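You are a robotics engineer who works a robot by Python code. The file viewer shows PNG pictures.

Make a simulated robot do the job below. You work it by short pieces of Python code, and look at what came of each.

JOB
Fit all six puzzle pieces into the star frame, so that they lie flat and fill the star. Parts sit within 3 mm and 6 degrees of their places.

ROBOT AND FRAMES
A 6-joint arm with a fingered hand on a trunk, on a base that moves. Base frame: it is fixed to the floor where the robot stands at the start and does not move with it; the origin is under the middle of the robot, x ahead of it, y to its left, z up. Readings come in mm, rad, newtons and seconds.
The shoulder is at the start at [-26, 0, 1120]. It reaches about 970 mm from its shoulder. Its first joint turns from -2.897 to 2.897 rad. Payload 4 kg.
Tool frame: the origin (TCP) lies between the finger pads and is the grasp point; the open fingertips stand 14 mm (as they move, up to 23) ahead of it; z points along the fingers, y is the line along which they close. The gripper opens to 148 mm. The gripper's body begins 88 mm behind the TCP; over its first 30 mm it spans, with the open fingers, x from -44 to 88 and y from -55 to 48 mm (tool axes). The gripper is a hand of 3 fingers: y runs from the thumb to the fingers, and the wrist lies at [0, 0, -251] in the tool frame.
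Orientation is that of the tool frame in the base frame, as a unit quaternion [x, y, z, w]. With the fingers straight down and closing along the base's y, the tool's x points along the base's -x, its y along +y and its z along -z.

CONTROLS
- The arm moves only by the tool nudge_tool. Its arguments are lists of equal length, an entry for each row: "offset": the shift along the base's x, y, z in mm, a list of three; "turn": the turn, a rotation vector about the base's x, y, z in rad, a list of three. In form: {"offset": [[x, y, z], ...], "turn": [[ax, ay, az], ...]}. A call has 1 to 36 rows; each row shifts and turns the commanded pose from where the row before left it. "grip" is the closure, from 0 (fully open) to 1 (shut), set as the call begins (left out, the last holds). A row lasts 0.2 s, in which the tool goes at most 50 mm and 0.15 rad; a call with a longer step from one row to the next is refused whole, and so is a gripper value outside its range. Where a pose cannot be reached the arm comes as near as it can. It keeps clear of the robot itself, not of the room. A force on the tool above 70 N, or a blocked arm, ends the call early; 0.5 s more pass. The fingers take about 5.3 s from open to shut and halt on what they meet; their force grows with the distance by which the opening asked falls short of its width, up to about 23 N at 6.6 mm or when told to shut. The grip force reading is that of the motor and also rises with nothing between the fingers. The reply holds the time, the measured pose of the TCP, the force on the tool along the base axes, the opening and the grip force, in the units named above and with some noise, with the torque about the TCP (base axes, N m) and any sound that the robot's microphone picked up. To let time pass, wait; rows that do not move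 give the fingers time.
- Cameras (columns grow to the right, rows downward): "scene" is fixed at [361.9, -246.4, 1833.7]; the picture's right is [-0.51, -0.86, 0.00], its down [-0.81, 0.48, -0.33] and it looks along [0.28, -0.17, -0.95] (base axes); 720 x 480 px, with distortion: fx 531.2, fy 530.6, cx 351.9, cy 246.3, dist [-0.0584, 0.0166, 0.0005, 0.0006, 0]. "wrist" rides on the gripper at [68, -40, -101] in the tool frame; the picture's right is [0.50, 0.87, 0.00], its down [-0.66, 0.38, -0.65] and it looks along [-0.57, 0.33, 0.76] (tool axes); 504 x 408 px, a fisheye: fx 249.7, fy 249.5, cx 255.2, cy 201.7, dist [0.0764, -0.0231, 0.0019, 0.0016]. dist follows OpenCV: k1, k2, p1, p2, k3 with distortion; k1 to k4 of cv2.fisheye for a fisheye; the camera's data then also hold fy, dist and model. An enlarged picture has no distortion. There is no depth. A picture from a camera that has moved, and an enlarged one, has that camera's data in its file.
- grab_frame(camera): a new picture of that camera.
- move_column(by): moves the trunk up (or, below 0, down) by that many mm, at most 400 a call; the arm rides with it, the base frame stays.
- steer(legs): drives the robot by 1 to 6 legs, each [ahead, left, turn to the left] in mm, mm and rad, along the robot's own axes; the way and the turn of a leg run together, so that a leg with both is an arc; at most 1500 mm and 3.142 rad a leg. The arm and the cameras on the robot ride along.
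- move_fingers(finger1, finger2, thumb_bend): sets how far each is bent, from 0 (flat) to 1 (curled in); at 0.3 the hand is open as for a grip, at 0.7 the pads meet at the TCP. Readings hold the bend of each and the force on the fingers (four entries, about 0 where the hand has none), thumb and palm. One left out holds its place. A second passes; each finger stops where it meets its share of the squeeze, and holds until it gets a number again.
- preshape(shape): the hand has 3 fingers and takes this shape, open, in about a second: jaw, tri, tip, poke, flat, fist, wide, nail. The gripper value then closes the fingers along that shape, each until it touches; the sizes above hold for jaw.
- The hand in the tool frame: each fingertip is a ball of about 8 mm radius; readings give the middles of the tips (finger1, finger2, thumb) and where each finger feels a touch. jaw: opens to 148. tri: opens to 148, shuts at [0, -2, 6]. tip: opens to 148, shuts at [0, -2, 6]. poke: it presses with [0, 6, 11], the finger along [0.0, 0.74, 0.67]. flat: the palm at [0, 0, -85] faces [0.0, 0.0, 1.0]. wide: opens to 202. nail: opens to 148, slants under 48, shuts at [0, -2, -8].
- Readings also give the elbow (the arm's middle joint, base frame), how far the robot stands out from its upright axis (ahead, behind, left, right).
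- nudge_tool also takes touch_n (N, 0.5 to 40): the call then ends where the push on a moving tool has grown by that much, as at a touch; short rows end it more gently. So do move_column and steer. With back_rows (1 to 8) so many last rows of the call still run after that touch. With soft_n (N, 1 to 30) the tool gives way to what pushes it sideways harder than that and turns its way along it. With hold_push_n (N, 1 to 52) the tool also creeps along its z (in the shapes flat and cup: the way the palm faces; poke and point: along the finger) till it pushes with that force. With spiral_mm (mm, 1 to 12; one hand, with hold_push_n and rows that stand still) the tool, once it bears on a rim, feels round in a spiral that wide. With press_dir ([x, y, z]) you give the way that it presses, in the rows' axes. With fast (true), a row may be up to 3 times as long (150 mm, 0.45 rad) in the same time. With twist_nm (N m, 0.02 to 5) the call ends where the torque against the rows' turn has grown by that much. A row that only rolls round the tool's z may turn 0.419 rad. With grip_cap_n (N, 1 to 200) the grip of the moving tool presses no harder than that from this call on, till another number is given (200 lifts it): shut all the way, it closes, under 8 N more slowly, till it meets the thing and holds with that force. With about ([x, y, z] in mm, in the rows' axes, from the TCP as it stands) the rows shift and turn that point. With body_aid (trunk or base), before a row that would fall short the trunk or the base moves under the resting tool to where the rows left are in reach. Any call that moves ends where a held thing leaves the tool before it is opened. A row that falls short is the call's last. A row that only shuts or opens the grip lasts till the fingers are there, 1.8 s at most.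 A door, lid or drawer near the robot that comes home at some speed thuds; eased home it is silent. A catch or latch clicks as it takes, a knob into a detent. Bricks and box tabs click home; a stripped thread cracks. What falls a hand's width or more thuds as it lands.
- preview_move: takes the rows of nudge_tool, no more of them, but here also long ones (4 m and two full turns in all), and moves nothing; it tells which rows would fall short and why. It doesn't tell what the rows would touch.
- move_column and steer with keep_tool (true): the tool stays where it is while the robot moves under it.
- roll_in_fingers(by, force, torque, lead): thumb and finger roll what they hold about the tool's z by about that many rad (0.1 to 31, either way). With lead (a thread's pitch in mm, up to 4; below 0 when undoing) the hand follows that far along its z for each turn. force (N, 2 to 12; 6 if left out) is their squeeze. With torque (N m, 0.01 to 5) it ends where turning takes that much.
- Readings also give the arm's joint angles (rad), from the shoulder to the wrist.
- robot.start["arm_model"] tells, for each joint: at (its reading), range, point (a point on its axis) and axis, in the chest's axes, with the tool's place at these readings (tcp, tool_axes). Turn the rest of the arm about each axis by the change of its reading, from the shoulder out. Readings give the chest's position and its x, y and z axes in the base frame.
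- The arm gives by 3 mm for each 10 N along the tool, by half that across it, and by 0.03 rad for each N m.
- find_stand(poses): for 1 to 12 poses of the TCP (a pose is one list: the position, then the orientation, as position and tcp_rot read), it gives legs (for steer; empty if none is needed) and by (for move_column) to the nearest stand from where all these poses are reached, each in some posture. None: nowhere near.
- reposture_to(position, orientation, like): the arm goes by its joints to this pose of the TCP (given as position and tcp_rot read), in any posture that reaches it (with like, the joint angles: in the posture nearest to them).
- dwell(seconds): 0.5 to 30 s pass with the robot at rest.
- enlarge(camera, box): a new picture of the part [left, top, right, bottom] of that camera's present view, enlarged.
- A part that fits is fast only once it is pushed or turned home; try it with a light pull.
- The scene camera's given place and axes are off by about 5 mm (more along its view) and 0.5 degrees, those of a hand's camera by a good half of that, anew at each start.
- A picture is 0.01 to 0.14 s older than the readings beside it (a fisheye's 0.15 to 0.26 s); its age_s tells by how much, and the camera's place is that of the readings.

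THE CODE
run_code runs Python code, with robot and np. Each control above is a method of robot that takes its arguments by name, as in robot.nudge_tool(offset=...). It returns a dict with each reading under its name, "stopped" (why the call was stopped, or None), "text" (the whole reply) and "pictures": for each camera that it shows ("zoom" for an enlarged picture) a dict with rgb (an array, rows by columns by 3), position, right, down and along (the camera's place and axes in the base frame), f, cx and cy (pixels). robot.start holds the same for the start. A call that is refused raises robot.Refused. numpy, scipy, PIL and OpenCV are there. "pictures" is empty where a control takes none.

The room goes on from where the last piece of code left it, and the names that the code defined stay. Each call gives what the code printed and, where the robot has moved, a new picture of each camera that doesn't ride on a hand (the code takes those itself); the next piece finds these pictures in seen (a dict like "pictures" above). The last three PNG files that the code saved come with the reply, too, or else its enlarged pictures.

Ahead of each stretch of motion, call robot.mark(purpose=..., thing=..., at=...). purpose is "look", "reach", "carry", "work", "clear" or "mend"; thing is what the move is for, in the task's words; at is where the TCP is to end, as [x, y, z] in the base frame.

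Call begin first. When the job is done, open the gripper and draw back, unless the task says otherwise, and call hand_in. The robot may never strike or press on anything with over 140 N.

Request:
begin()

```text
The code runs in /workdir/runs/start0.
time_s: 0.0
position: [117.8, -396.3, 1024.4]
tcp_rot: [0.0, 1.0, -0.001, 0.0]
contact_force: [0.3, -0.1, 0.1]
wrist_torque: [0.0, -0.02, 0.0]
grip_width: 147.7
grasp_force: 0.1
shape: jaw
bend: [0.3, 0.3, 0.3]
finger forces: [0.0, 0.0, 0.1, 0.1, 0.0, 0.1]
fingertips: [[70.8, 40.9, 6.4], [-70.7, 41.4, 5.5], [-0.2, -81.5, 5.9]]
joint angles: [1.276, 0.222, 0.0, 2.016, 0.173, 0.871, -2.955]
elbow: [58.9, -113.6, 1472.3]
trunk travel left (down, up): [-270.0, 47.0]
robot x, y, heading: [2.5, 1.5, -0.0]
stands out: [260.0, 281.0, 362.0, 488.0]
chest position: [-55.6, 1.1, 1124.3]
chest axes: [[0.9906, 0.0, -0.1371], [0.0, 1.0, 0.0], [0.1371, 0.0, 0.9906]]
at 0 s; pictures: scene
```

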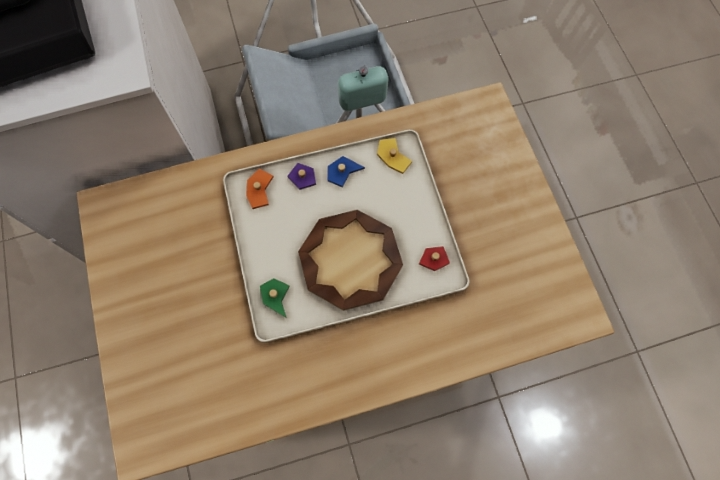

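```python
from PIL import Image
import cv2, json
print({k:(v if k not in('pictures','text') else None) for k,v in robot.start.items()})
r=robot.enlarge(camera='scene',box=[210,110,490,350])
z=r['pictures']['zoom']
print({k:v for k,v in z.items() if k!='rgb'}, z['rgb'].shape)
Image.fromarray(z['rgb']).save('z0.png')
r=robot.grab_frame(camera='wrist')
w=r['pictures']['wrist']
print({k:v for k,v in w.items() if k!='rgb'})
Image.fromarray(w['rgb']).save('w0.png')
```

```text
{'stopped': None, 'text': None, 'time_s': 0.0, 'position': [117.8, -396.3, 1024.4], 'tcp_rot': [0.0, 1.0, -0.001, 0.0], 'contact_force': [0.3, -0.1, 0.1], 'wrist_torque': [0.0, -0.02, 0.0], 'grip_width': 147.7, 'grasp_force': 0.1, 'shape': 'jaw', 'bend': [0.3, 0.3, 0.3], 'finger forces': [0.0, 0.0, 0.1, 0.1, 0.0, 0.1], 'fingertips': [[70.8, 40.9, 6.4], [-70.7, 41.4, 5.5], [-0.2, -81.5, 5.9]], 'joint angles': [1.276, 0.222, 0.0, 2.016, 0.173, 0.871, -2.955], 'elbow': [58.9, -113.6, 1472.3], 'trunk travel left (down, up)': [-270.0, 47.0], 'robot x, y, heading': [2.5, 1.5, -0.0], 'stands out': [260.0, 281.0, 362.0, 488.0], 'chest position': [-55.6, 1.1, 1124.3], 'chest axes': [[0.9906, 0.0, -0.1371], [0.0, 1.0, 0.0], [0.1371, 0.0, 0.9906]], 'pictures': None, 'arm_model': {'at': [1.27531, 0.22201, 0.0, 2.01516, 0.17261, 0.87144, -2.95519], 'range': [[-2.86234, 2.86234], [-1.46608, 2.05949], [0.0, 0.0], [0.03491, 2.56563], [-2.86234, 2.86234], [-2.00713, 2.00713], [-3.00197, 3.00197]], 'point': [[30.0, 0.0, -167.5], [30.0, 0.0, 0.0], [37.2, -23.7, 109.6], [64.8, -114.3, 356.8], [97.0, -220.0, 318.4], [150.8, -396.7, 173.1], [160.4, -396.7, 103.8]], 'axis': [[0.0, 0.0, -1.0], [0.9567, 0.2912, 0.0], [0.0, 0.0, 0.0], [0.9567, 0.2912, 0.0], [0.2289, -0.752, -0.6181], [0.9734, 0.1854, 0.135], [0.1374, 0.0, -0.9905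]], 'slides': [False, False, False, False, False, False, False], 'tcp': [185.2, -396.7, -75.2], 'tool_axes': [[-0.9905, 0.0, -0.1374], [0.0, 1.0, -0.0001], [0.1374, 0.0, -0.9905]]}}
{'position': array([ 361.9, -246.4, 1833.7]), 'right': array([-0.5128, -0.8585,  0.    ]), 'down': array([-0.8119,  0.4849, -0.3251]), 'along': array([ 0.2791, -0.1667, -0.9457]), 'f': 1057.9, 'cx': 364.0, 'cy': 274.0, 'age_s': 0.034} (482, 720, 3)
{'position': array([  48.7, -436.9, 1127.7]), 'right': array([-0.4998,  0.8661, -0.    ]), 'down': array([0.6554, 0.3782, 0.6538]), 'along': array([ 0.5664,  0.3268, -0.7566]), 'f': 249.7, 'cx': 255.2, 'cy': 201.7, 'fy': 249.5, 'dist': array([ 0.0764, -0.0231,  0.0019,  0.0016]), 'model': 'fisheye', 'age_s': 0.226}
at 0 s; pictures: z0.png, w0.png
```

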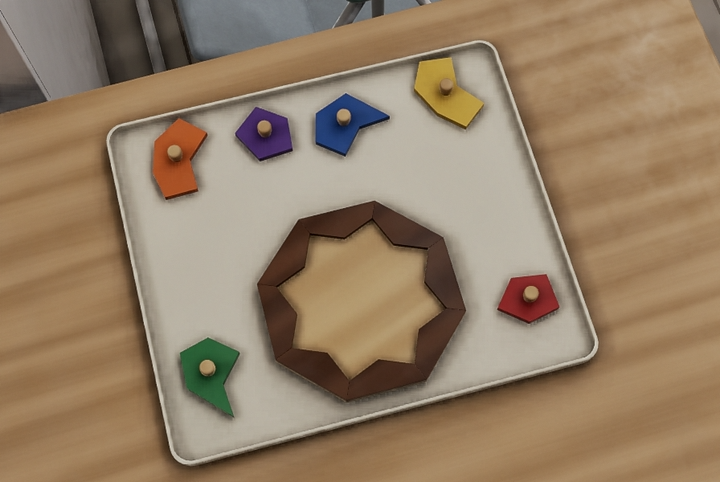

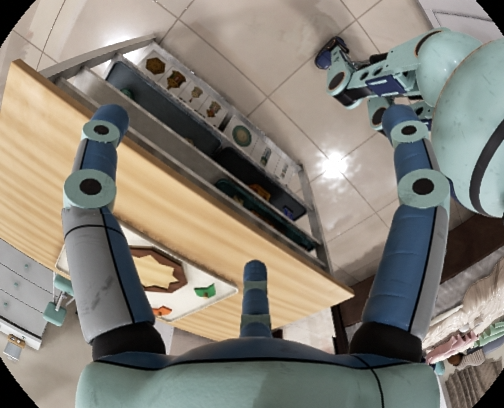

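```python
Z={}
def zoom(cam,box,name=None):
    r=robot.enlarge(camera=cam,box=box); z=r['pictures']['zoom']
    if name: 
        Z[name]=z; Image.fromarray(z['rgb']).save(name+'.png')
    return z
z=zoom('scene',[261,200,441,320],'star')
print({k:v for k,v in z.items() if k!='rgb'}, z['rgb'].shape)
z=zoom('scene',[235,135,370,225],'opb')
z=zoom('wrist',[110,225,240,330],'wz')
print({k:v for k,v in z.items() if k!='rgb'}, z['rgb'].shape)
```

```text
{'position': array([ 361.9, -246.4, 1833.7]), 'right': array([-0.5128, -0.8585,  0.    ]), 'down': array([-0.8119,  0.4849, -0.3251]), 'along': array([ 0.2791, -0.1667, -0.9457]), 'f': 2119.9, 'cx': 363.7, 'cy': 186.1, 'age_s': 0.034} (482, 720, 3)
{'position': array([  48.7, -436.9, 1127.7]), 'right': array([-0.4998,  0.8661, -0.    ]), 'down': array([0.6554, 0.3782, 0.6538]), 'along': array([ 0.5664,  0.3268, -0.7566]), 'f': 793.2, 'cx': 552.2, 'cy': -29.7, 'age_s': 0.226} (504, 504, 3)
at 0 s; pictures: star.png, opb.png, wz.png
```

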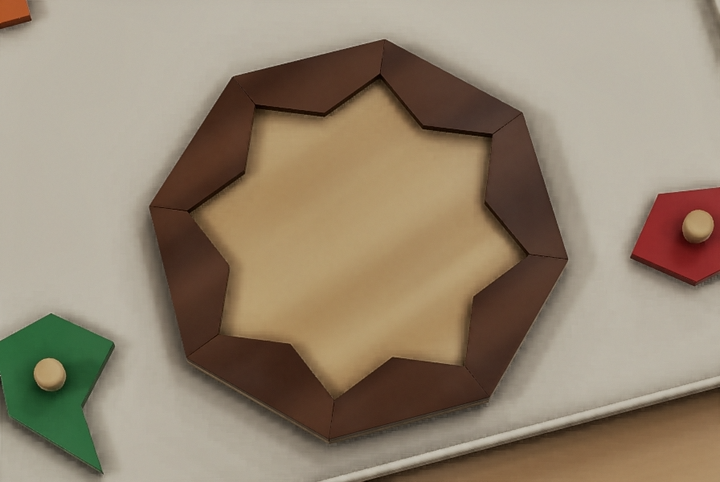

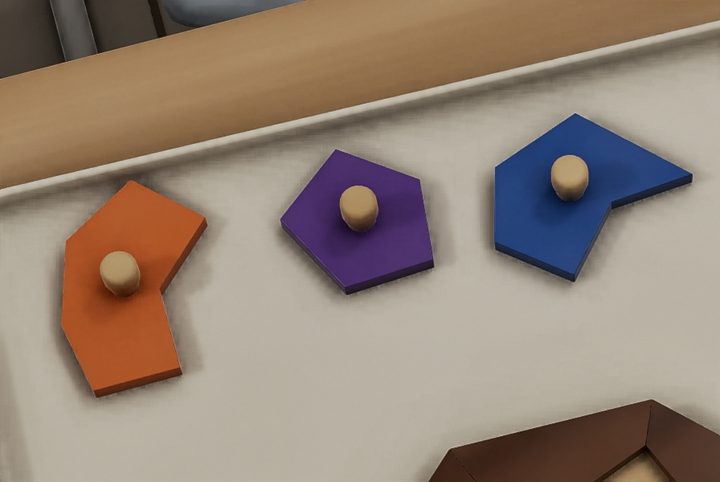

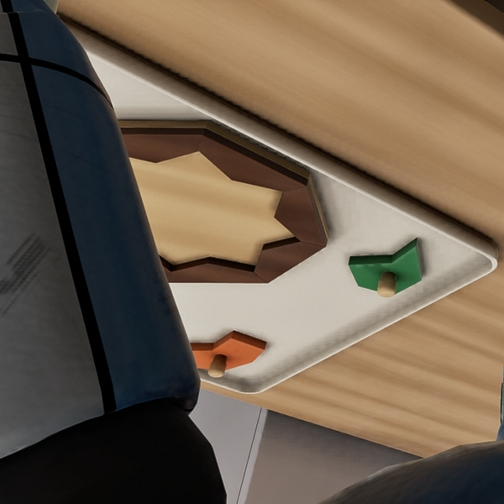

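```python
cen={'orange':(259,188),'purple':(302,177),'blue':(344,171),'yellow':(394,156),'red':(434,258),'green':(275,297)}
for k,(u,v) in cen.items():
    z=zoom('scene',[u-42,v-28,u+42,v+28]); Z[k]=z
def grid(ks,fn):
    Image.fromarray(np.hstack([Z[k]['rgb'][:,110:610] for k in ks])).save(fn)
grid(['orange','purple'],'a.png');grid(['blue','yellow'],'b.png');grid(['red','green'],'c.png')
print({k:v for k,v in z.items() if k!='rgb'}, z['rgb'].shape)
```

```text
{'position': array([ 361.9, -246.4, 1833.7]), 'right': array([-0.5128, -0.8585,  0.    ]), 'down': array([-0.8119,  0.4849, -0.3251]), 'along': array([ 0.2791, -0.1667, -0.9457]), 'f': 4527.1, 'cx': 1017.6, 'cy': -193.0, 'age_s': 0.034} (482, 720, 3)
at 0 s; pictures: a.png, b.png, c.png
```

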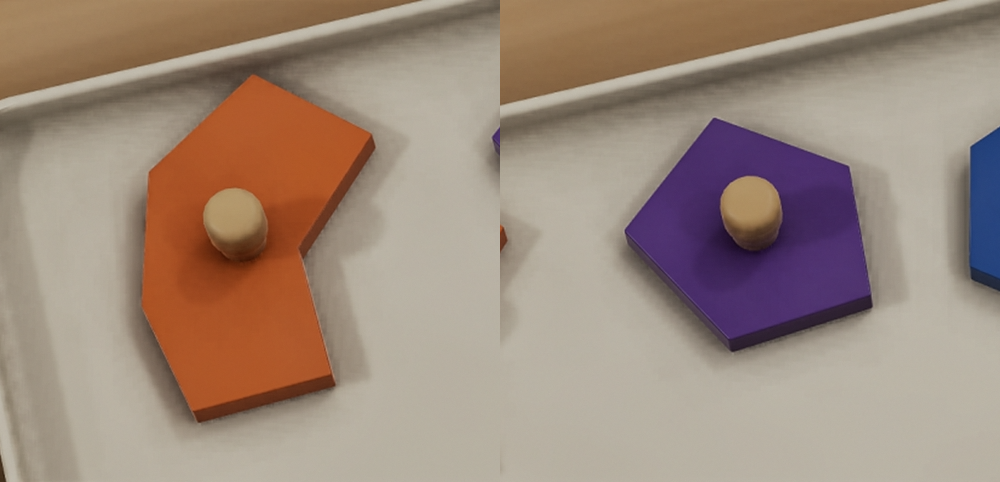

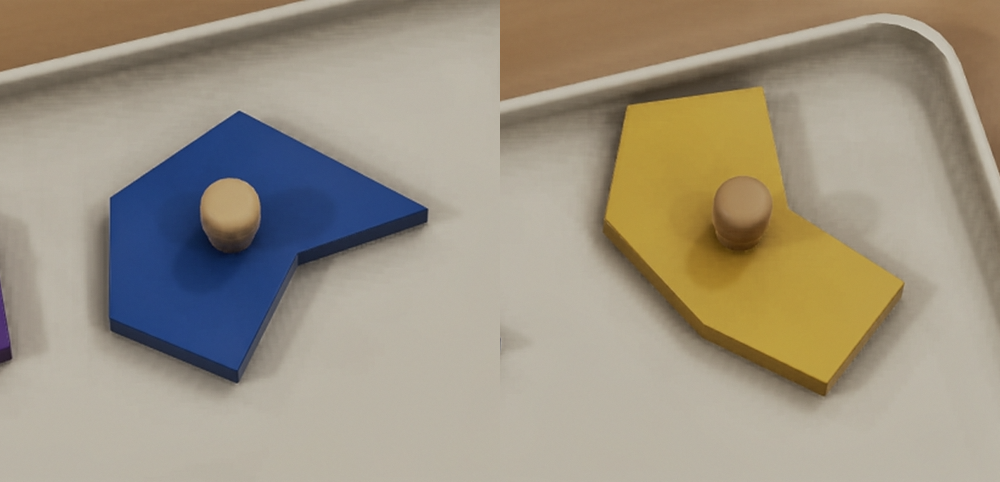

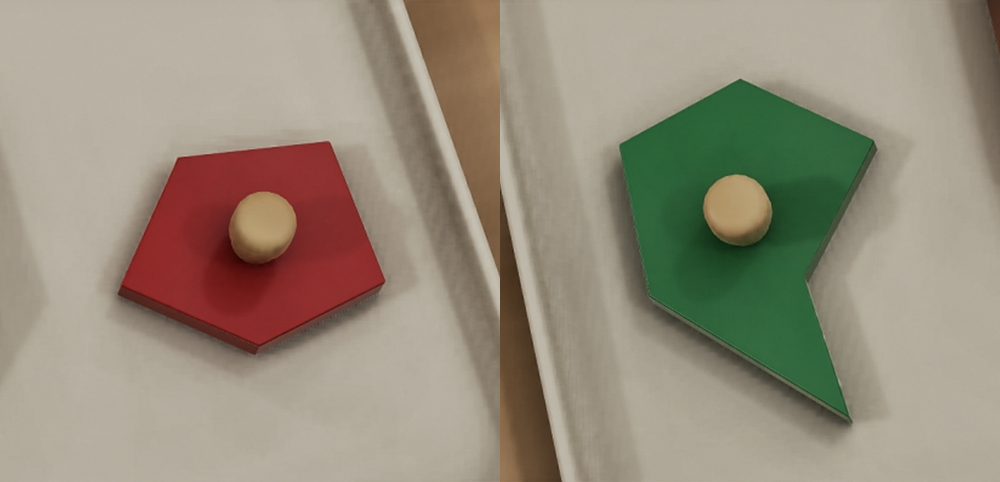

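```python
def ray(c,uv):
    uv=np.atleast_2d(np.array(uv,float))
    x=(uv[:,0]-c['cx'])/c['f']; y=(uv[:,1]-c['cy'])/c.get('fy',c['f'])
    if 'dist' in c and c['dist'] is not None:
        K=np.array([[c['f'],0,c['cx']],[0,c['fy'],c['cy']],[0,0,1]])
        if c.get('model')=='fisheye': p=cv2.fisheye.undistortPoints(uv[:,None,:],K,np.array(c['dist'],float))[:,0]
        else: p=cv2.undistortPoints(uv[:,None,:],K,np.array(c['dist'],float))[:,0]
        x,y=p[:,0],p[:,1]
    d=x[:,None]*c['right']+y[:,None]*c['down']+c['along']
    return d/np.linalg.norm(d,axis=1)[:,None]
def onz(c,uv,z):
    d=ray(c,uv); t=(z-c['position'][2])/d[:,2]
    return c['position']+d*t[:,None]
def proj(c,P):
    P=np.atleast_2d(P)-c['position']
    X=np.stack([P@c['right'],P@c['down'],P@c['along']],1)
    if 'dist' in c and c['dist'] is not None:
        K=np.array([[c['f'],0,c['cx']],[0,c['fy'],c['cy']],[0,0,1]])
        if c.get('model')=='fisheye': return cv2.fisheye.projectPoints(X[:,None,:],np.zeros(3),np.zeros(3),K,np.array(c['dist'],float))[0][:,0]
        return cv2.projectPoints(X,np.zeros(3),np.zeros(3),K,np.array(c['dist'],float))[0][:,0]
    return np.stack([X[:,0]/X[:,2]*c['f']+c['cx'],X[:,1]/X[:,2]*c['f']+c['cy']],1)
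def tri(obs):
    A=np.zeros((3,3));b=np.zeros(3)
    for c,uv in obs:
        d=ray(c,uv)[0];M=np.eye(3)-np.outer(d,d);A+=M;b+=M@c['position']
    P=np.linalg.solve(A,b)
    res=[np.linalg.norm(np.cross(P-c['position'],ray(c,uv)[0])) for c,uv in obs]
    return P,res
L=np.array([110,0]);Rr=np.array([-390,0])
px={'orange':np.array([(253,74),(372,134),(299,250),(333,373),(195,411),(142,303),(149,173)])+L,
'purple':np.array([(714,118),(849,166),(871,295),(731,338),(625,231)])+Rr,
'blue':np.array([(239,111),(428,209),(297,254),(238,371),(110,318),(110,198)])+L,
'yellow':np.array([(628,105),(762,87),(786,207),(904,283),(827,384),(704,324),(605,218)])+Rr,
'red':np.array([(178,158),(329,141),(385,281),(258,345),(122,286)])+L,
'green':np.array([(740,79),(874,140),(806,280),(850,418),(649,295),(619,146)])+Rr}
spx=np.array([(381,74),(423,126),(492,134),(485,202),(529,255),(473,297),(465,365),(392,357),(334,399),(290,344),(220,334),(229,268),(188,211),(244,171),(255,104),(325,112)])
zoom('wrist',[190,275,230,305],'wg');zoom('wrist',[135,245,200,305],'ws')
```

```text
at 0 s; pictures: wg.png, ws.png
```

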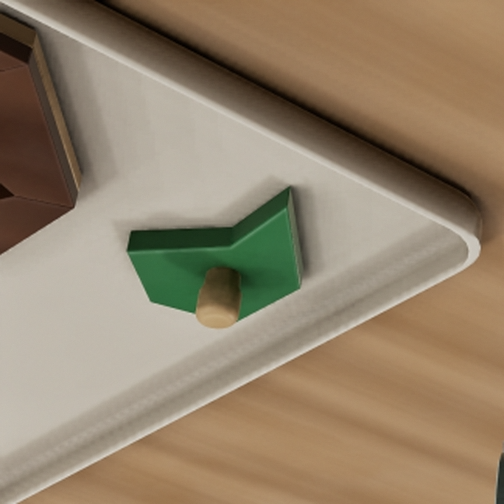

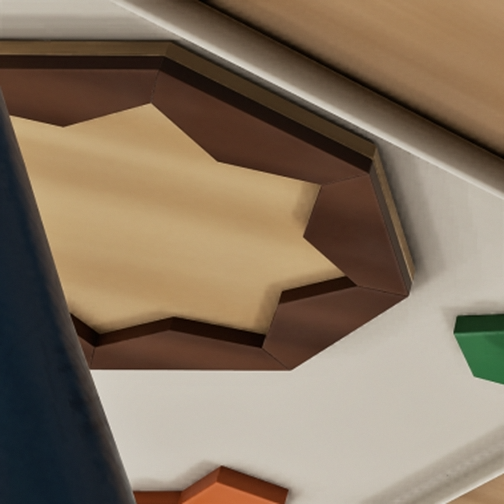

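```python
np.set_printoptions(precision=2,suppress=True,linewidth=150)
for i,uv in [(1,(127,250)),(2,(231,246)),(3,(288,205)),(4,(300,288)),(0,(150,302))]:
    print('green',i,tri([(Z['green'],px['green'][i]),(Z['wg'],uv)]))
print('knob',tri([(Z['green'],(737-390,208)),(Z['wg'],(217,312))]))
for i,uv in [(8,(152,102)),(9,(218,161)),(10,(321,184)),(11,(303,236)),(12,(357,286)),(13,(280,303)),(14,(262,347)),(15,(171,330)),(0,(94,346)),(7,(64,126))]:
    print('star',i,tri([(Z['star'],spx[i]),(Z['ws'],uv)]))
```

```text
green 1 (array([ 662.48, -277.83,  791.33]), [np.float64(0.6880258375010885), np.float64(0.6880258375009825)])
green 2 (array([ 640.69, -247.87,  792.  ]), [np.float64(0.6496648421539958), np.float64(0.6496648421539166)])
green 3 (array([ 606.73, -241.2 ,  791.58]), [np.float64(0.5155351124858711), np.float64(0.5155351124858069)])
green 4 (array([ 656.69, -214.71,  791.26]), [np.float64(0.44419717377566187), np.float64(0.4441971737757539)])
green 0 (array([ 691.97, -257.79,  791.8 ]), [np.float64(0.47091626166640943), np.float64(0.47091626166651196)])
knob (array([ 660.46, -242.41,  805.63]), [np.float64(0.4040326383240758), np.float64(0.40403263832397013)])
star 8 (array([ 588.36, -391.4 ,  771.78]), [np.float64(30.000746346923655), np.float64(30.00074634692356)])
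star 9 (array([ 625.54, -373.51,  765.88]), [np.float64(16.367628578357532), np.float64(16.36762857835748)])
star 10 (array([ 652.48, -338.08,  747.85]), [np.float64(8.15618719829747), np.float64(8.1561871982974)])
star 11 (array([ 674.21, -347.41,  762.68]), [np.float64(3.4897927220017384), np.float64(3.4897927220017833)])
star 12 (array([ 706.95, -329.68,  764.39]), [np.float64(18.665164499160838), np.float64(18.66516449916078)])
star 13 (array([ 704.85, -361.37,  782.64]), [np.float64(21.164792272919637), np.float64(21.16479227291958)])
star 14 (array([ 724.97, -371.54,  797.16]), [np.float64(32.85351568646474), np.float64(32.853515686464725)])
star 15 (array([ 701.91, -404.32,  808.56]), [np.float64(26.593966841889703), np.float64(26.59396684188971)])
star 0 (array([ 699.28, -432.69,  824.71]), [np.float64(30.184933749327605), np.float64(30.18493374932768)])
star 7 (array([ 586.29, -420.35,  792.71]), [np.float64(24.83480122400118), np.float64(24.834801224001126)])
at 0 s; pictures: none, as the robot has not moved
```

```python
for i,uv in [(8,(152,102)),(9,(218,161)),(10,(321,184)),(11,(303,236)),(12,(357,286)),(13,(280,303)),(14,(262,347)),(15,(171,330)),(0,(94,346)),(7,(64,126))]:
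  for s in (-2,2):
    j=(i+s)%16; print('star',j,tri([(Z['star'],spx[j]),(Z['ws'],uv)]))
```

```text
star 6 (array([ 559.98, -423.  ,  796.63]), [np.float64(1.1539276471143305), np.float64(1.1539276471144784)])
star 10 (array([ 662.27, -375.58,  722.88]), [np.float64(43.6011179112813), np.float64(43.60111791128118)])
star 7 (array([ 582.32, -393.99,  796.95]), [np.float64(0.7652580024247722), np.float64(0.7652580024247353)])
star 11 (array([ 688.94, -369.41,  726.78]), [np.float64(15.273658746650675), np.float64(15.273658746650655)])
star 8 (array([ 578.77, -358.03,  796.44]), [np.float64(0.7422010601097364), np.float64(0.7422010601094433)])
star 12 (array([ 730.  , -344.01,  704.78]), [np.float64(9.517586757896924), np.float64(9.517586757896737)])
star 9 (array([ 614.52, -353.46,  796.75]), [np.float64(0.6505768255454176), np.float64(0.6505768255454046)])
star 13 (array([ 715.23, -362.38,  746.67]), [np.float64(25.00032626790931), np.float64(25.00032626790931)])
star 10 (array([ 636.8 , -325.41,  797.7 ]), [np.float64(0.9081577783291278), np.float64(0.9081577783292109)])
star 14 (array([ 724.57, -358.23,  770.47]), [np.float64(51.814262312336666), np.float64(51.8142623123366)])
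star 11 (array([ 665.02, -346.94,  797.  ]), [np.float64(0.5325477009808349), np.float64(0.532547700980848)])
star 15 (array([ 695.68, -386.98,  799.41]), [np.float64(46.6571300036638), np.float64(46.65713000366383)])
star 12 (array([ 702.39, -343.64,  796.93]), [np.float64(0.8906314736778249), np.float64(0.8906314736776726)])
star 0 (array([ 681.74, -402.81,  833.07]), [np.float64(59.779562265788456), np.float64(59.77956226578837)])
star 13 (array([ 706.42, -379.13,  797.41]), [np.float64(0.9424446635099593), np.float64(0.9424446635100309)])
star 1 (array([ 655.03, -422.38,  838.84]), [np.float64(41.39468006891063), np.float64(41.394680068910624)])
star 14 (array([ 736.05, -402.75,  796.71]), [np.float64(0.8569016064860309), np.float64(0.8569016064860588)])
star 2 (array([ 628.82, -445.04,  862.95]), [np.float64(39.63930448805589), np.float64(39.63930448805593)])
star 5 (array([ 588.12, -445.51,  797.  ]), [np.float64(0.7466867336148848), np.float64(0.746686733614832)])
star 9 (array([ 625.74, -401.55,  766.99]), [np.float64(44.19810783930454), np.float64(44.19810783930455)])
at 0 s; pictures: none, as the robot has not moved
```

```python
ZP,ZF=791.5,797.0
def area(P): return 0.5*np.sum(P[:,0]*np.roll(P[:,1],-1)-P[:,1]*np.roll(P[:,0],-1))
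def centroid(P):
    c=P[:,0]*np.roll(P[:,1],-1)-P[:,1]*np.roll(P[:,0],-1)
    return ((P+np.roll(P,-1,0))*c[:,None]).sum(0)/(3*c.sum())
def desc(P):
    e=np.roll(P,-1,0)-P; l=np.linalg.norm(e,axis=1); a=np.arctan2(e[:,1],e[:,0])
    t=(a-np.roll(a,1)+np.pi)%(2*np.pi)-np.pi
    return l,180-np.degrees(t)*np.sign(area(P))
poly={k:onz(Z[k],px[k],ZP)[:,:2] for k in px}
star=onz(Z['star'],spx,ZF)[:,:2]
for k,P in list(poly.items())+[('star',star)]:
    l,a=desc(P);print(k,area(P),centroid(P));print('  len',l);print('  ang',a)
print(sum(area(P) for P in poly.values()))
print(np.linalg.norm(star-star.mean(0),axis=1))
kn={'orange':(234+110,217),'purple':(750-390,203),'blue':(230+110,204),'yellow':(742-390,202),'red':(265+110,222),'green':(737-390,208)}
for k in kn: print(k,onz(Z[k],kn[k],807))
def draw(items,fn,c0=(670,-400),s=2.0,W=1000,H=900):
    im=np.full((H,W,3),255,np.uint8)
    def f(P): P=np.atleast_2d(P); return np.stack([W/2-(P[:,1]-c0[1])*s,H/2-(P[:,0]-c0[0])*s],1)
    for k,P in items:
        col=COL.get(k,(0,0,0)); q=f(P)
        cv2.polylines(im,[np.round(q*16).astype(np.int32)],True,col,1,cv2.LINE_AA,4)
        c=q.mean(0)
        for i,p in enumerate(q):
            d=(c-p)/np.linalg.norm(c-p)*(16 if k!='star' else -16)
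            cv2.putText(im,str(i),tuple(int(x) for x in p+d+[-5,5]),0,0.45,col,1,cv2.LINE_AA)
    Image.fromarray(im).save(fn)
COL={'orange':(240,110,20),'purple':(120,30,160),'blue':(20,60,200),'yellow':(190,160,0),'red':(210,20,30),'green':(20,140,60)}
draw(list(poly.items())+[('star',star)],'map.png')
```

```text
orange -3508.0185454405873 [ 888.31 -324.61]
  len [35.79 36.75 35.48 35.57 33.26 36.29 37.6 ]
  ang [102.99  91.11 224.42  89.94 100.27 153.71 137.55]
purple -2493.4196325989033 [ 864.6 -421.5]
  len [37.61 36.97 37.07 40.96 38.75]
  ang [102.44 121.45  98.82 114.19 103.1 ]
blue -3096.3255592124187 [ 832.56 -501.65]
  len [56.1  35.85 36.02 35.75 33.96 41.33]
  ang [112.59  51.03 224.76  89.91 115.29 126.41]
yellow -3538.756421045953 [ 807.18 -617.47]
  len [35.57 35.78 37.05 35.57 35.45 39.51 33.88]
  ang [109.76  89.83 224.99  90.86  96.81 158.02 129.74]
red -2190.9517187553574 [ 560.13 -563.73]
  len [37.17 37.43 35.24 35.21 35.78]
  ang [121.42 101.12  99.21 128.11  90.14]
green -2792.602027592533 [ 661.04 -242.83]
  len [35.83 36.97 34.78 56.47 37.18 32.42]
  ang [124.7   91.37 222.97  39.32 135.25 106.39]
star -18384.1244055719 [ 647.94 -413.56]
  len [36.51 36.22 37.66 36.05 36.6  35.8  36.9  36.23 36.08 35.79 34.99 37.57 35.86 37.57 36.99 36.35]
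  ang [ 90.66 226.16  90.44 224.17  90.02 225.03  90.97 223.04  91.61 223.42  92.09 221.65  92.15 224.71  90.8  223.08]
-17620.073904645753
[88.63 67.7  88.41 67.67 88.36 67.8  88.13 67.8  87.97 68.01 87.81 68.37 88.26 67.94 89.06 68.58]
orange [[ 887.45 -324.39  807.  ]]
purple [[ 864.31 -421.23  807.  ]]
blue [[ 832.56 -501.73  807.  ]]
yellow [[ 807.17 -617.18  807.  ]]
red [[ 559.82 -563.44  807.  ]]
green [[ 660.21 -242.8   807.  ]]
at 0 s; pictures: map.png
```

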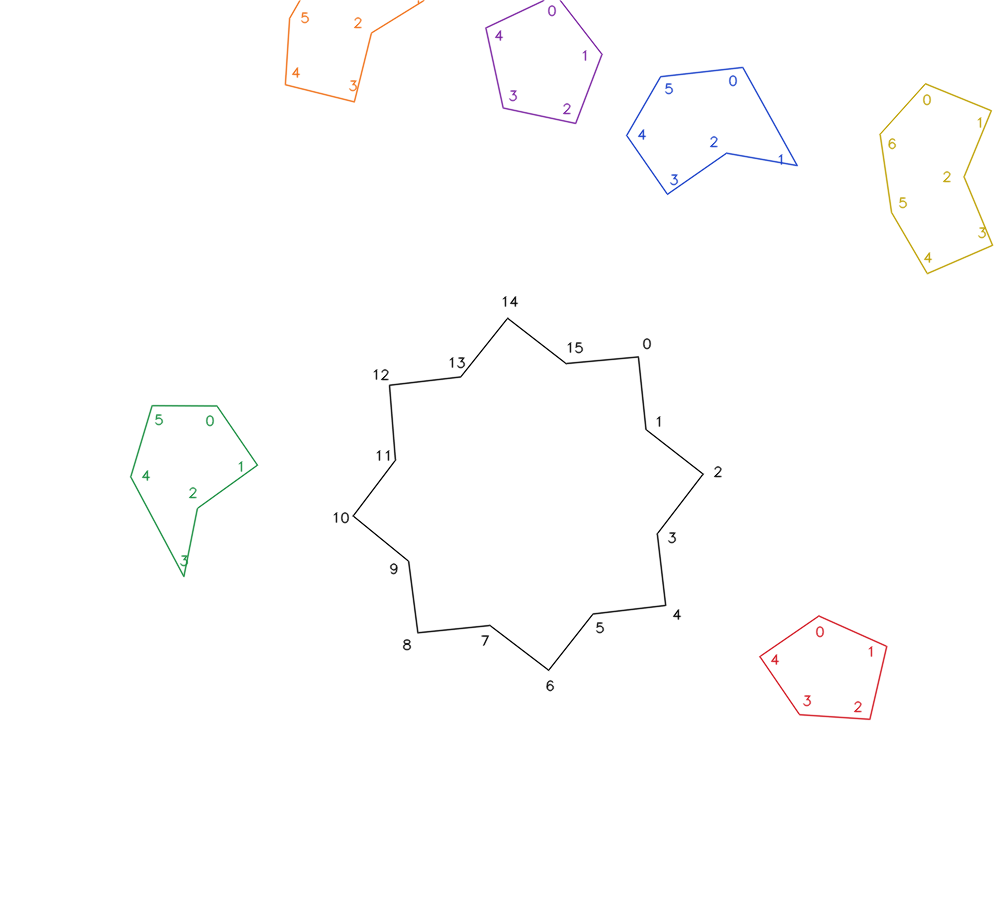

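```python
from scipy import ndimage as ndi
from scipy.optimize import least_squares
from scipy.spatial.transform import Rotation as Rot
S0=robot.start['pictures']['scene'];print({k:v for k,v in S0.items() if k!='rgb'})
print('table',onz(S0,[(78,193),(501,83),(612,333),(118,478),(135,479)],780))
print('tray',onz(S0,[(223,173),(417,129),(470,288),(257,342)],795))
# thickness
print(tri([(Z['green'],(852-390,423)),(Z['wg'],(290,186))]))
for k,i,uv in [('blue',1,(428+110,222)),('blue',3,(238+110,382)),('orange',3,(335+110,386)),('purple',2,(872-390,307)),('yellow',4,(826-390,395))]:
    P=np.r_[poly[k][i],ZP]
    zs=np.arange(775,791,0.1); e=[np.linalg.norm(proj(Z[k],[P[0],P[1],z])[0]-uv) for z in zs]; print(k,zs[np.argmin(e)],min(e))
for i,uv in [(1,(130,230)),(2,(232,227)),(3,(290,186))]:
    P=tri([(Z['green'],px['green'][i]),(Z['wg'],{1:(127,250),2:(231,246),3:(288,205)}[i])])[0]
    zs=np.arange(775,795,0.1); 
    z0=zs[np.argmin([np.linalg.norm(proj(Z['wg'],[P[0],P[1],z])[0]-{1:(127,250),2:(231,246),3:(288,205)}[i]) for z in zs])]
    z1=zs[np.argmin([np.linalg.norm(proj(Z['wg'],[P[0],P[1],z])[0]-uv) for z in zs])];print(z0-z1)
for n,b in [('s1',[295,205,385,265]),('s2',[320,205,410,265]),('s3',[295,252,385,312]),('s4',[320,252,410,312])]:
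    Z[n]=zoom('scene',b)
Image.fromarray(Z['s1']['rgb']).save('a.png');Image.fromarray(Z['s4']['rgb']).save('b.png')
Image.fromarray(Z['wg']['rgb'][170:350,110:330]).resize((880,720),Image.BICUBIC).save('c.png')
```

```text
{'position': array([ 361.9, -246.4, 1833.7]), 'right': array([-0.51, -0.86,  0.  ]), 'down': array([-0.81,  0.48, -0.33]), 'along': array([ 0.28, -0.17, -0.95]), 'f': 531.2, 'cx': 351.9, 'cy': 246.3, 'fy': 530.6, 'dist': array([-0.06,  0.02,  0.  ,  0.  ,  0.  ]), 'model': 'radial', 'age_s': 0.034}
table [[1090.47   23.54  780.  ]
 [ 843.71 -945.9   780.  ]
 [ 246.04 -786.77  780.  ]
 [ 504.81  174.58  780.  ]
 [ 487.22  147.47  780.  ]]
tray [[ 958.12 -274.82  795.  ]
 [ 833.04 -698.12  795.  ]
 [ 469.71 -588.48  795.  ]
 [ 593.64 -168.79  795.  ]]
(array([ 607.23, -241.13,  784.25]), [np.float64(0.37981363108708993), np.float64(0.37981363108695393)])
blue 784.4000000000021 0.7249327931149474
blue 785.1000000000023 0.34747787337874186
orange 783.900000000002 2.593699601627832
purple 784.6000000000022 0.6743729767522882
yellow 785.5000000000024 1.2560964934709684
7.400000000001683
7.000000000001592
7.000000000001592
at 0 s; pictures: a.png, b.png, c.png
```

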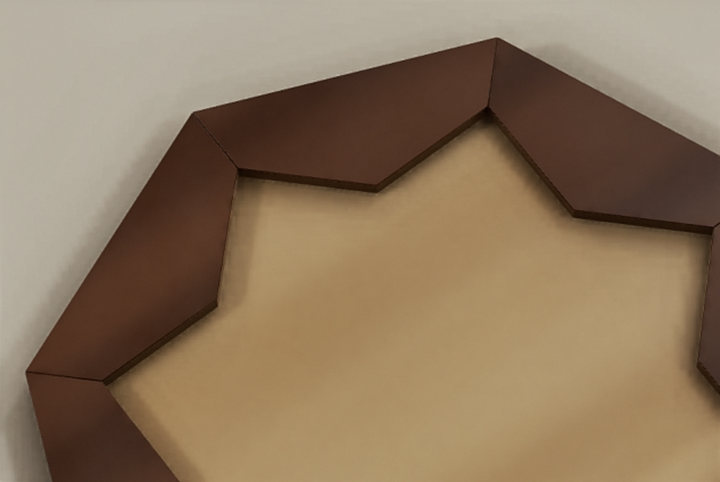

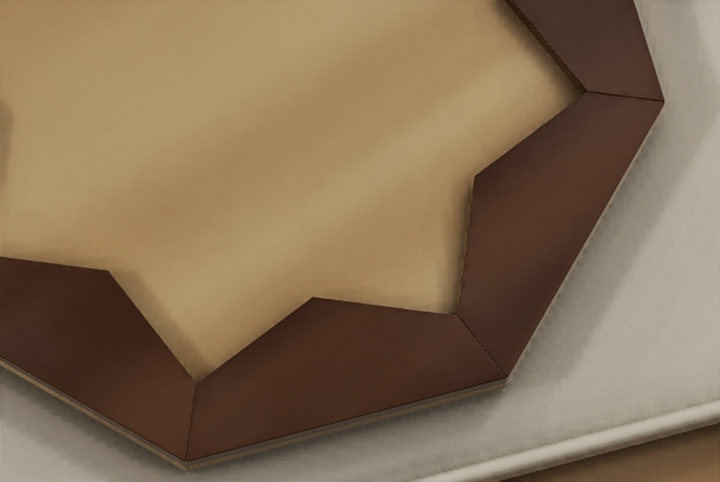

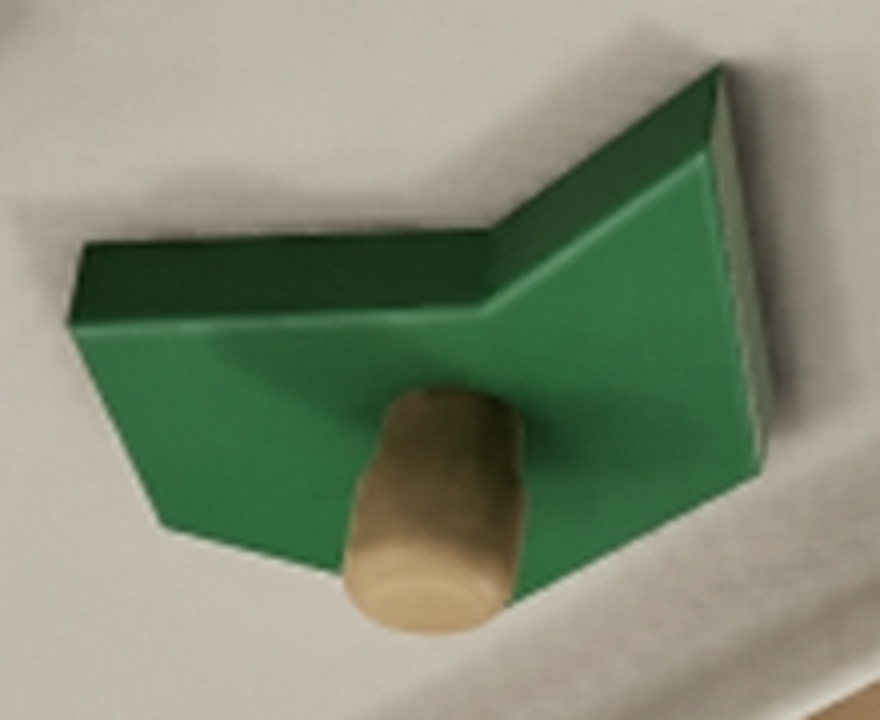

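```python
def Rdown(yaw): return Rot.from_euler('z',yaw)*Rot.from_quat([0,1,0,0])
def pose(p,yaw=0): return list(map(float,p))+list(map(float,Rdown(yaw).as_quat()))
K0={k:centroid(poly[k]) for k in poly}
ps=[pose([*K0[k],812]) for k in K0]+[pose([648,-413,820])]
r=robot.find_stand(poses=ps);print(r['text'])
for k in K0:
    print(k,robot.find_stand(poses=[pose([*K0[k],812])])['text'])
zoom('wrist',[10,10,360,310],'a');zoom('wrist',[290,10,504,230],'b')
```

```text
legs: None
by: None
orange legs: None
by: None
purple legs: None
by: None
blue legs: [[525.0, -1125.0, 0.0], [0.0, 0.0, -1.047]]
by: 0.0
yellow legs: [[525.0, -1125.0, 0.0]]
by: 0.0
red legs: [[150.0, -225.0, 0.0]]
by: 0.0
green legs: [[150.0, -75.0, 0.0]]
by: 0.0
at 0 s; pictures: scene, a.png, b.png
```

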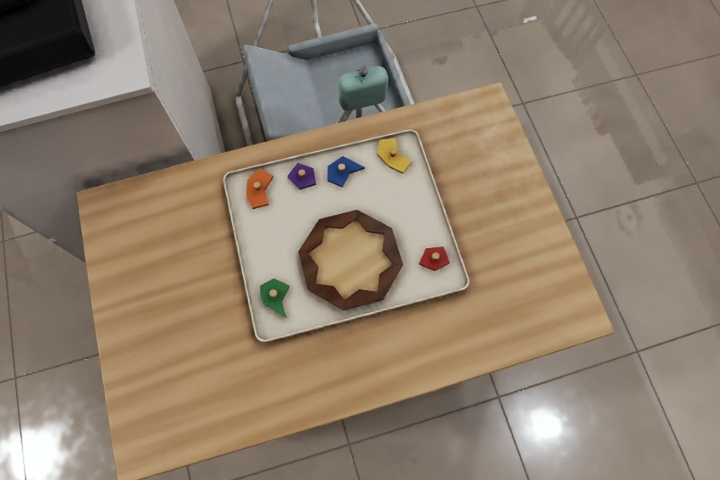

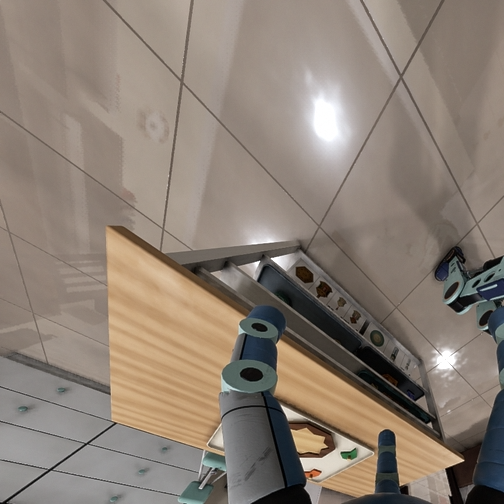

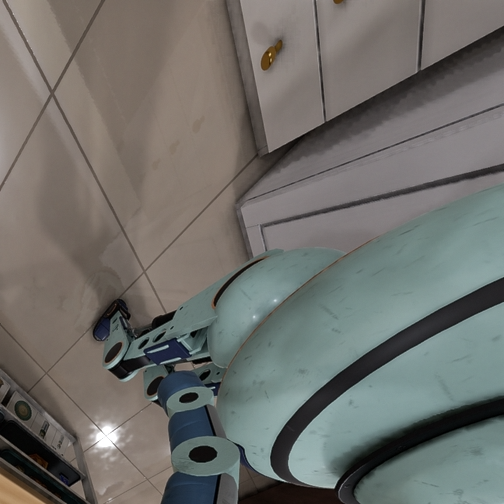

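```python
p0=np.array(robot.start['position'])
for x in [600,650,680,700,720,750,780,820,860]:
    r=robot.preview_move(offset=[[300,200,0],list(np.array([x,0,812])-p0-[300,200,0])],turn=[[0,0,0],[0,0,0]])
    print(x,r['text'])
print(r.keys())
```

```text
600 every row is in reach
fingertips at the last pose, as now bent (base frame): [[529.0, 41.0, 806.0], [671.0, 41.0, 806.0], [600.0, -82.0, 806.0]]
650 every row is in reach
fingertips at the last pose, as now bent (base frame): [[579.0, 41.0, 806.0], [721.0, 41.0, 806.0], [650.0, -82.0, 806.0]]
680 every row is in reach
fingertips at the last pose, as now bent (base frame): [[609.0, 41.0, 806.0], [751.0, 41.0, 806.0], [680.0, -82.0, 806.0]]
700 would fall short: row 2 (row 2: the arm is stretched; short by 6.0 mm and 0.0 rad; no clear posture reaches the last pose from here; it does with the base 100.0 mm ahead and 0.0 to the left; it does with the tool turned by [0.0, -0.262, 0.0] rad about the base axes; with body_aid the robot looks for a place from which the rows are in reach)
fingertips at the last pose, as now bent (base frame): [[629.0, 41.0, 806.0], [771.0, 41.0, 806.0], [700.0, -82.0, 806.0]]
720 would fall short: row 2 (row 2: the arm is stretched; short by 32.0 mm and 0.0 rad; no clear posture reaches the last pose from here; it does with the base 100.0 mm ahead and 0.0 to the left; it does with the tool turned by [0.367, -0.367, 0.0] rad about the base axes; with body_aid the robot looks for a place from which the rows are in reach)
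fingertips at the last pose, as now bent (base frame): [[649.0, 41.0, 806.0], [791.0, 41.0, 806.0], [720.0, -82.0, 806.0]]
750 would fall short: row 2 (row 2: the arm is stretched; short by 70.0 mm and 0.0 rad; no clear posture reaches the last pose from here; it does with the base 200.0 mm ahead and 0.0 to the left; it does with the tool turned by [0.0, -0.524, 0.0] rad about the base axes; with body_aid the robot looks for a place from which the rows are in reach)
fingertips at the last pose, as now bent (base frame): [[679.0, 41.0, 806.0], [821.0, 41.0, 806.0], [750.0, -82.0, 806.0]]
780 would fall short: row 2 (row 2: the arm is stretched; short by 106.0 mm and 0.0 rad; no clear posture reaches the last pose from here; it does with the base 200.0 mm ahead and 0.0 to the left; with body_aid the robot looks for a place from which the rows are in reach)
fingertips at the last pose, as now bent (base frame): [[709.0, 41.0, 806.0], [851.0, 41.0, 806.0], [780.0, -82.0, 806.0]]
820 would fall short: row 2 (row 2: the arm is stretched; short by 154.0 mm and 0.0 rad; no clear posture reaches the last pose from here; it does with the base 200.0 mm ahead and 0.0 to the left; with body_aid the robot looks for a place from which the rows are in reach)
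fingertips at the last pose, as now bent (base frame): [[749.0, 41.0, 806.0], [891.0, 41.0, 806.0], [820.0, -82.0, 806.0]]
860 would fall short: row 2 (row 2: the arm is stretched; short by 199.0 mm and 0.0 rad; no clear posture reaches the last pose from here; it does with the base 300.0 mm ahead and 0.0 to the left; with body_aid the robot looks for a place from which the rows are in reach)
fingertips at the last pose, as now bent (base frame): [[789.0, 41.0, 806.0], [931.0, 41.0, 806.0], [860.0, -82.0, 806.0]]
dict_keys(['stopped', 'text', 'would fall short', 'fingertips at the last pose, as now bent (base frame)', 'pictures'])
at 0 s; pictures: scene
```

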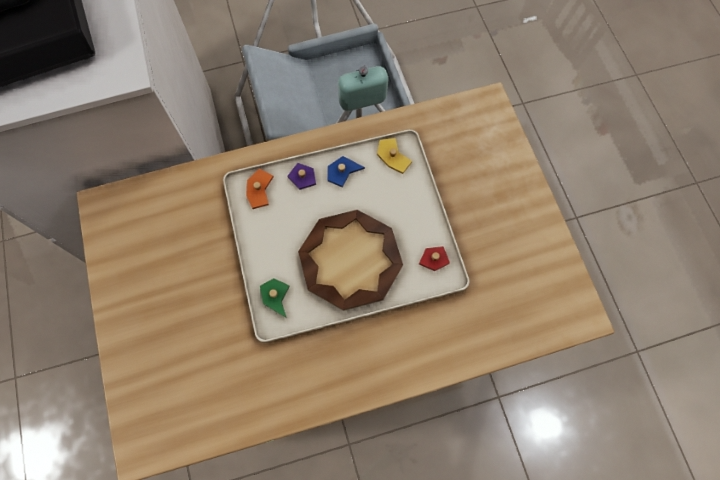

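```python
W0=w
zoom('wrist',[300,15,460,155],'legs');zoom('wrist',[20,20,220,180],'sh1');zoom('wrist',[200,150,370,320],'sh2')
nv=np.array([0.966,-0.260]);tv=np.array([0.260,0.966])
seenst=set()
for n in [860,880,900,910,920,930]:
  for t in [-330,-280,-230,-180,-130,-80]:
    p=n*nv+t*tv
    r=robot.find_stand(poses=[pose([*p,812])])
    if r['legs']: 
        l=np.array(r['legs']);print(n,t,r['legs'],r['by'],'n=%.0f t=%.0f'%(l[0,:2]@nv,l[0,:2]@tv))
    else: print(n,t,None)
```

```text
860 -330 [[150.0, -225.0, 0.0], [0.0, 0.0, 1.047]] 0.0 n=203 t=-178
860 -280 [[150.0, -225.0, 0.0], [0.0, 0.0, 0.262]] 0.0 n=203 t=-178
860 -230 [[150.0, -225.0, 0.0]] 0.0 n=203 t=-178
860 -180 [[150.0, -225.0, 0.0]] 0.0 n=203 t=-178
860 -130 [[150.0, -225.0, 0.0]] 0.0 n=203 t=-178
860 -80 [[150.0, -225.0, 0.0], [0.0, 0.0, 0.524]] 0.0 n=203 t=-178
880 -330 [[525.0, -1125.0, 0.0]] 0.0 n=800 t=-950
880 -280 [[150.0, -225.0, 0.0], [0.0, 0.0, 1.571]] 0.0 n=203 t=-178
880 -230 [[150.0, -225.0, 0.0], [0.0, 0.0, 1.047]] 0.0 n=203 t=-178
880 -180 [[150.0, -225.0, 0.0], [0.0, 0.0, 1.047]] 0.0 n=203 t=-178
880 -130 [[150.0, -225.0, 0.0], [0.0, 0.0, 1.571]] 0.0 n=203 t=-178
880 -80 [[150.0, -225.0, 0.0], [0.0, 0.0, 1.571]] 0.0 n=203 t=-178
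900 -330 [[525.0, -1125.0, 0.0]] 0.0 n=800 t=-950
900 -280 [[525.0, -1125.0, 0.0], [0.0, 0.0, -0.262]] 0.0 n=800 t=-950
900 -230 None
900 -180 None
900 -130 None
900 -80 [[900.0, 375.0, 0.0], [0.0, 0.0, 0.262]] -100.0 n=772 t=596
910 -330 [[525.0, -1125.0, 0.0]] 0.0 n=800 t=-950
910 -280 [[525.0, -1125.0, 0.0], [0.0, 0.0, -0.262]] 0.0 n=800 t=-950
910 -230 None
910 -180 None
910 -130 None
910 -80 None
920 -330 [[525.0, -1125.0, 0.0]] 0.0 n=800 t=-950
920 -280 [[525.0, -1125.0, 0.0], [0.0, 0.0, -1.047]] 0.0 n=800 t=-950
920 -230 None
920 -180 None
920 -130 None
920 -80 None
930 -330 [[525.0, -1125.0, 0.0]] 0.0 n=800 t=-950
930 -280 [[525.0, -1125.0, 0.0], [0.0, 0.0, -1.047]] 0.0 n=800 t=-950
930 -230 None
930 -180 None
930 -130 None
930 -80 None
at 0 s; pictures: scene, legs.png, sh1.png, sh2.png
```

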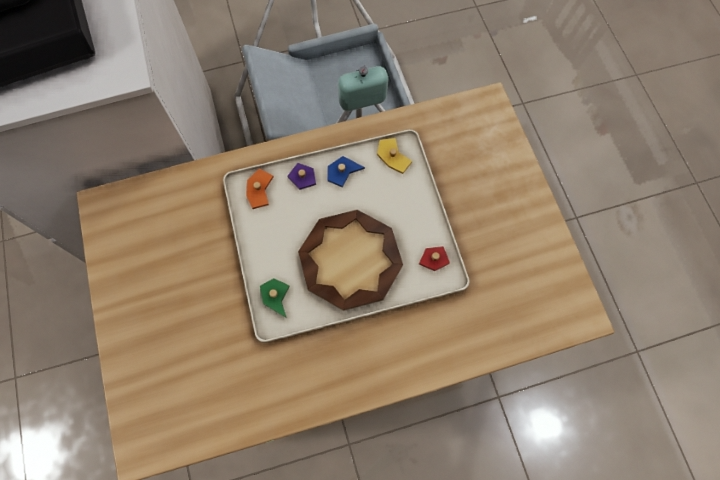

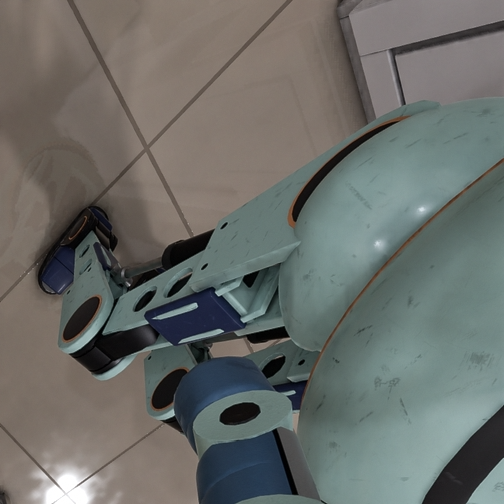

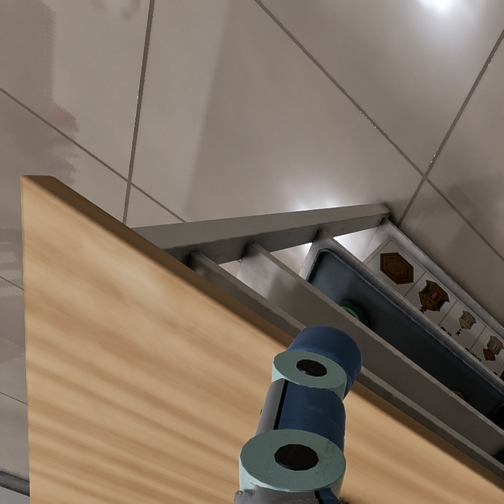

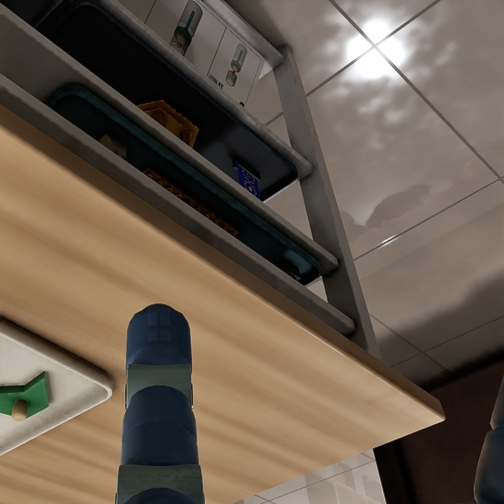

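```python
T=onz(S0,[(612,333),(135,479),(501,83),(78,193)],780)[:,:2]
print(T@nv,T@tv)
for nm,uv,zz in [('sh1',(385,205),0),('sh1',(392,213),0),('sh2',(288,45),0),('sh1',(22,176),780),('sh2',(444,421),780),('legs',(42,285),20),('legs',(100,207),20)]:
    P=onz(Z[nm],uv,zz)[0];print(nm,uv,P,P[:2]@nv,P[:2]@tv)
print('corner',tri([(S0,(612,333)),(Z['sh1'],(22,176))]))
def on_plane(c,uv,n,d):
    r=ray(c,uv);n=np.array(n,float);t=(d-c['position']@n)/(r@n);return c['position']+r*t[:,None]
print('top underside',on_plane(Z['sh1'],(52,177),[*nv,0],442))
for y in (-200,-170,-140,-110): print('knee',on_plane(Z['legs'],(58,345),[0,1,0],y))
for y in (50,80,110): print('knee2',on_plane(Z['legs'],(147,410),[0,1,0],y))
for y in (-200,-150,-100): print('thigh',on_plane(Z['legs'],[(280,290),(290,345),(225,222)],[0,1,0],y))
for y in (-150,-100,-50,0): print('torso',on_plane(Z['legs'],[(298,430),(310,375),(305,480)],[0,1,0],y))
for y in (-150,-100,-50,0): print('torso',on_plane(W0,[(450,190),(475,213),(500,218)],[0,1,0],y))
zoom('wrist',[390,0,504,240],'a')
```

```text
[ 442.24  432.32 1060.96 1047.28] [-696.05  269.14 -694.38  306.26]
sh1 (385, 205) [ 297.43 -790.35    0.  ] 492.8136805496068 -686.147773476052
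sh1 (392, 213) [ 304.98 -770.96    0.  ] 495.06086377538116 -665.4484459306308
sh2 (288, 45) [532.56 139.64   0.  ] 478.1484441021537 273.3620700323779
sh1 (22, 176) [ 245.71 -788.76  780.  ] 442.438827252643 -698.0587457581541
sh2 (444, 421) [492.5  174.27 780.  ] 430.44200225386066 296.38998565864017
legs (42, 285) [  79.59 -114.71   20.  ] 106.71119760614913 -90.11615961311159
legs (100, 207) [ -75.69 -103.47   20.  ] -46.21366137912338 -119.63248509773827
corner (array([ 245.63, -787.25,  780.56]), [np.float64(0.8105684011143939), np.float64(0.8105684011142691)])
top underside [[ 245.52 -787.81  760.52]]
knee [[ 105.94 -200.    517.86]]
knee [[ 113.19 -170.    440.64]]
knee [[ 120.44 -140.    363.41]]
knee [[ 127.69 -110.    286.18]]
knee2 [[122.34  50.   380.61]]
knee2 [[126.87  80.   334.58]]
knee2 [[131.41 110.   288.55]]
thigh [[ -17.25 -200.    782.94]
 [   6.48 -200.    830.6 ]
 [ -47.99 -200.    658.99]]
thigh [[ -31.17 -150.    710.17]
 [  -2.43 -150.    767.9 ]
 [ -68.4  -150.    560.07]]
thigh [[ -45.09 -100.    637.41]
 [ -11.34 -100.    705.19]
 [ -88.8  -100.    461.14]]
torso [[  36.64 -150.    837.53]
 [   7.65 -150.    805.81]
 [  55.72 -150.    874.  ]]
torso [[  34.53 -100.    786.96]
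 [   0.5  -100.    749.71]
 [  56.94 -100.    829.78]]
torso [[ 32.43 -50.   736.39]
 [ -6.66 -50.   693.62]
 [ 58.17 -50.   785.57]]
torso [[ 30.33   0.   685.82]
 [-13.81   0.   637.52]
 [ 59.39   0.   741.36]]
torso [[  64.34 -150.    923.98]
 [  57.92 -150.    971.74]
 [  39.38 -150.    996.93]]
torso [[  67.07 -100.    888.48]
 [  59.53 -100.    944.56]
 [  37.75 -100.    974.14]]
torso [[ 69.79 -50.   852.98]
 [ 61.13 -50.   917.38]
 [ 36.13 -50.   951.35]]
torso [[ 72.52   0.   817.47]
 [ 62.74   0.   890.2 ]
 [ 34.5    0.   928.56]]
at 0 s; pictures: a.png
```

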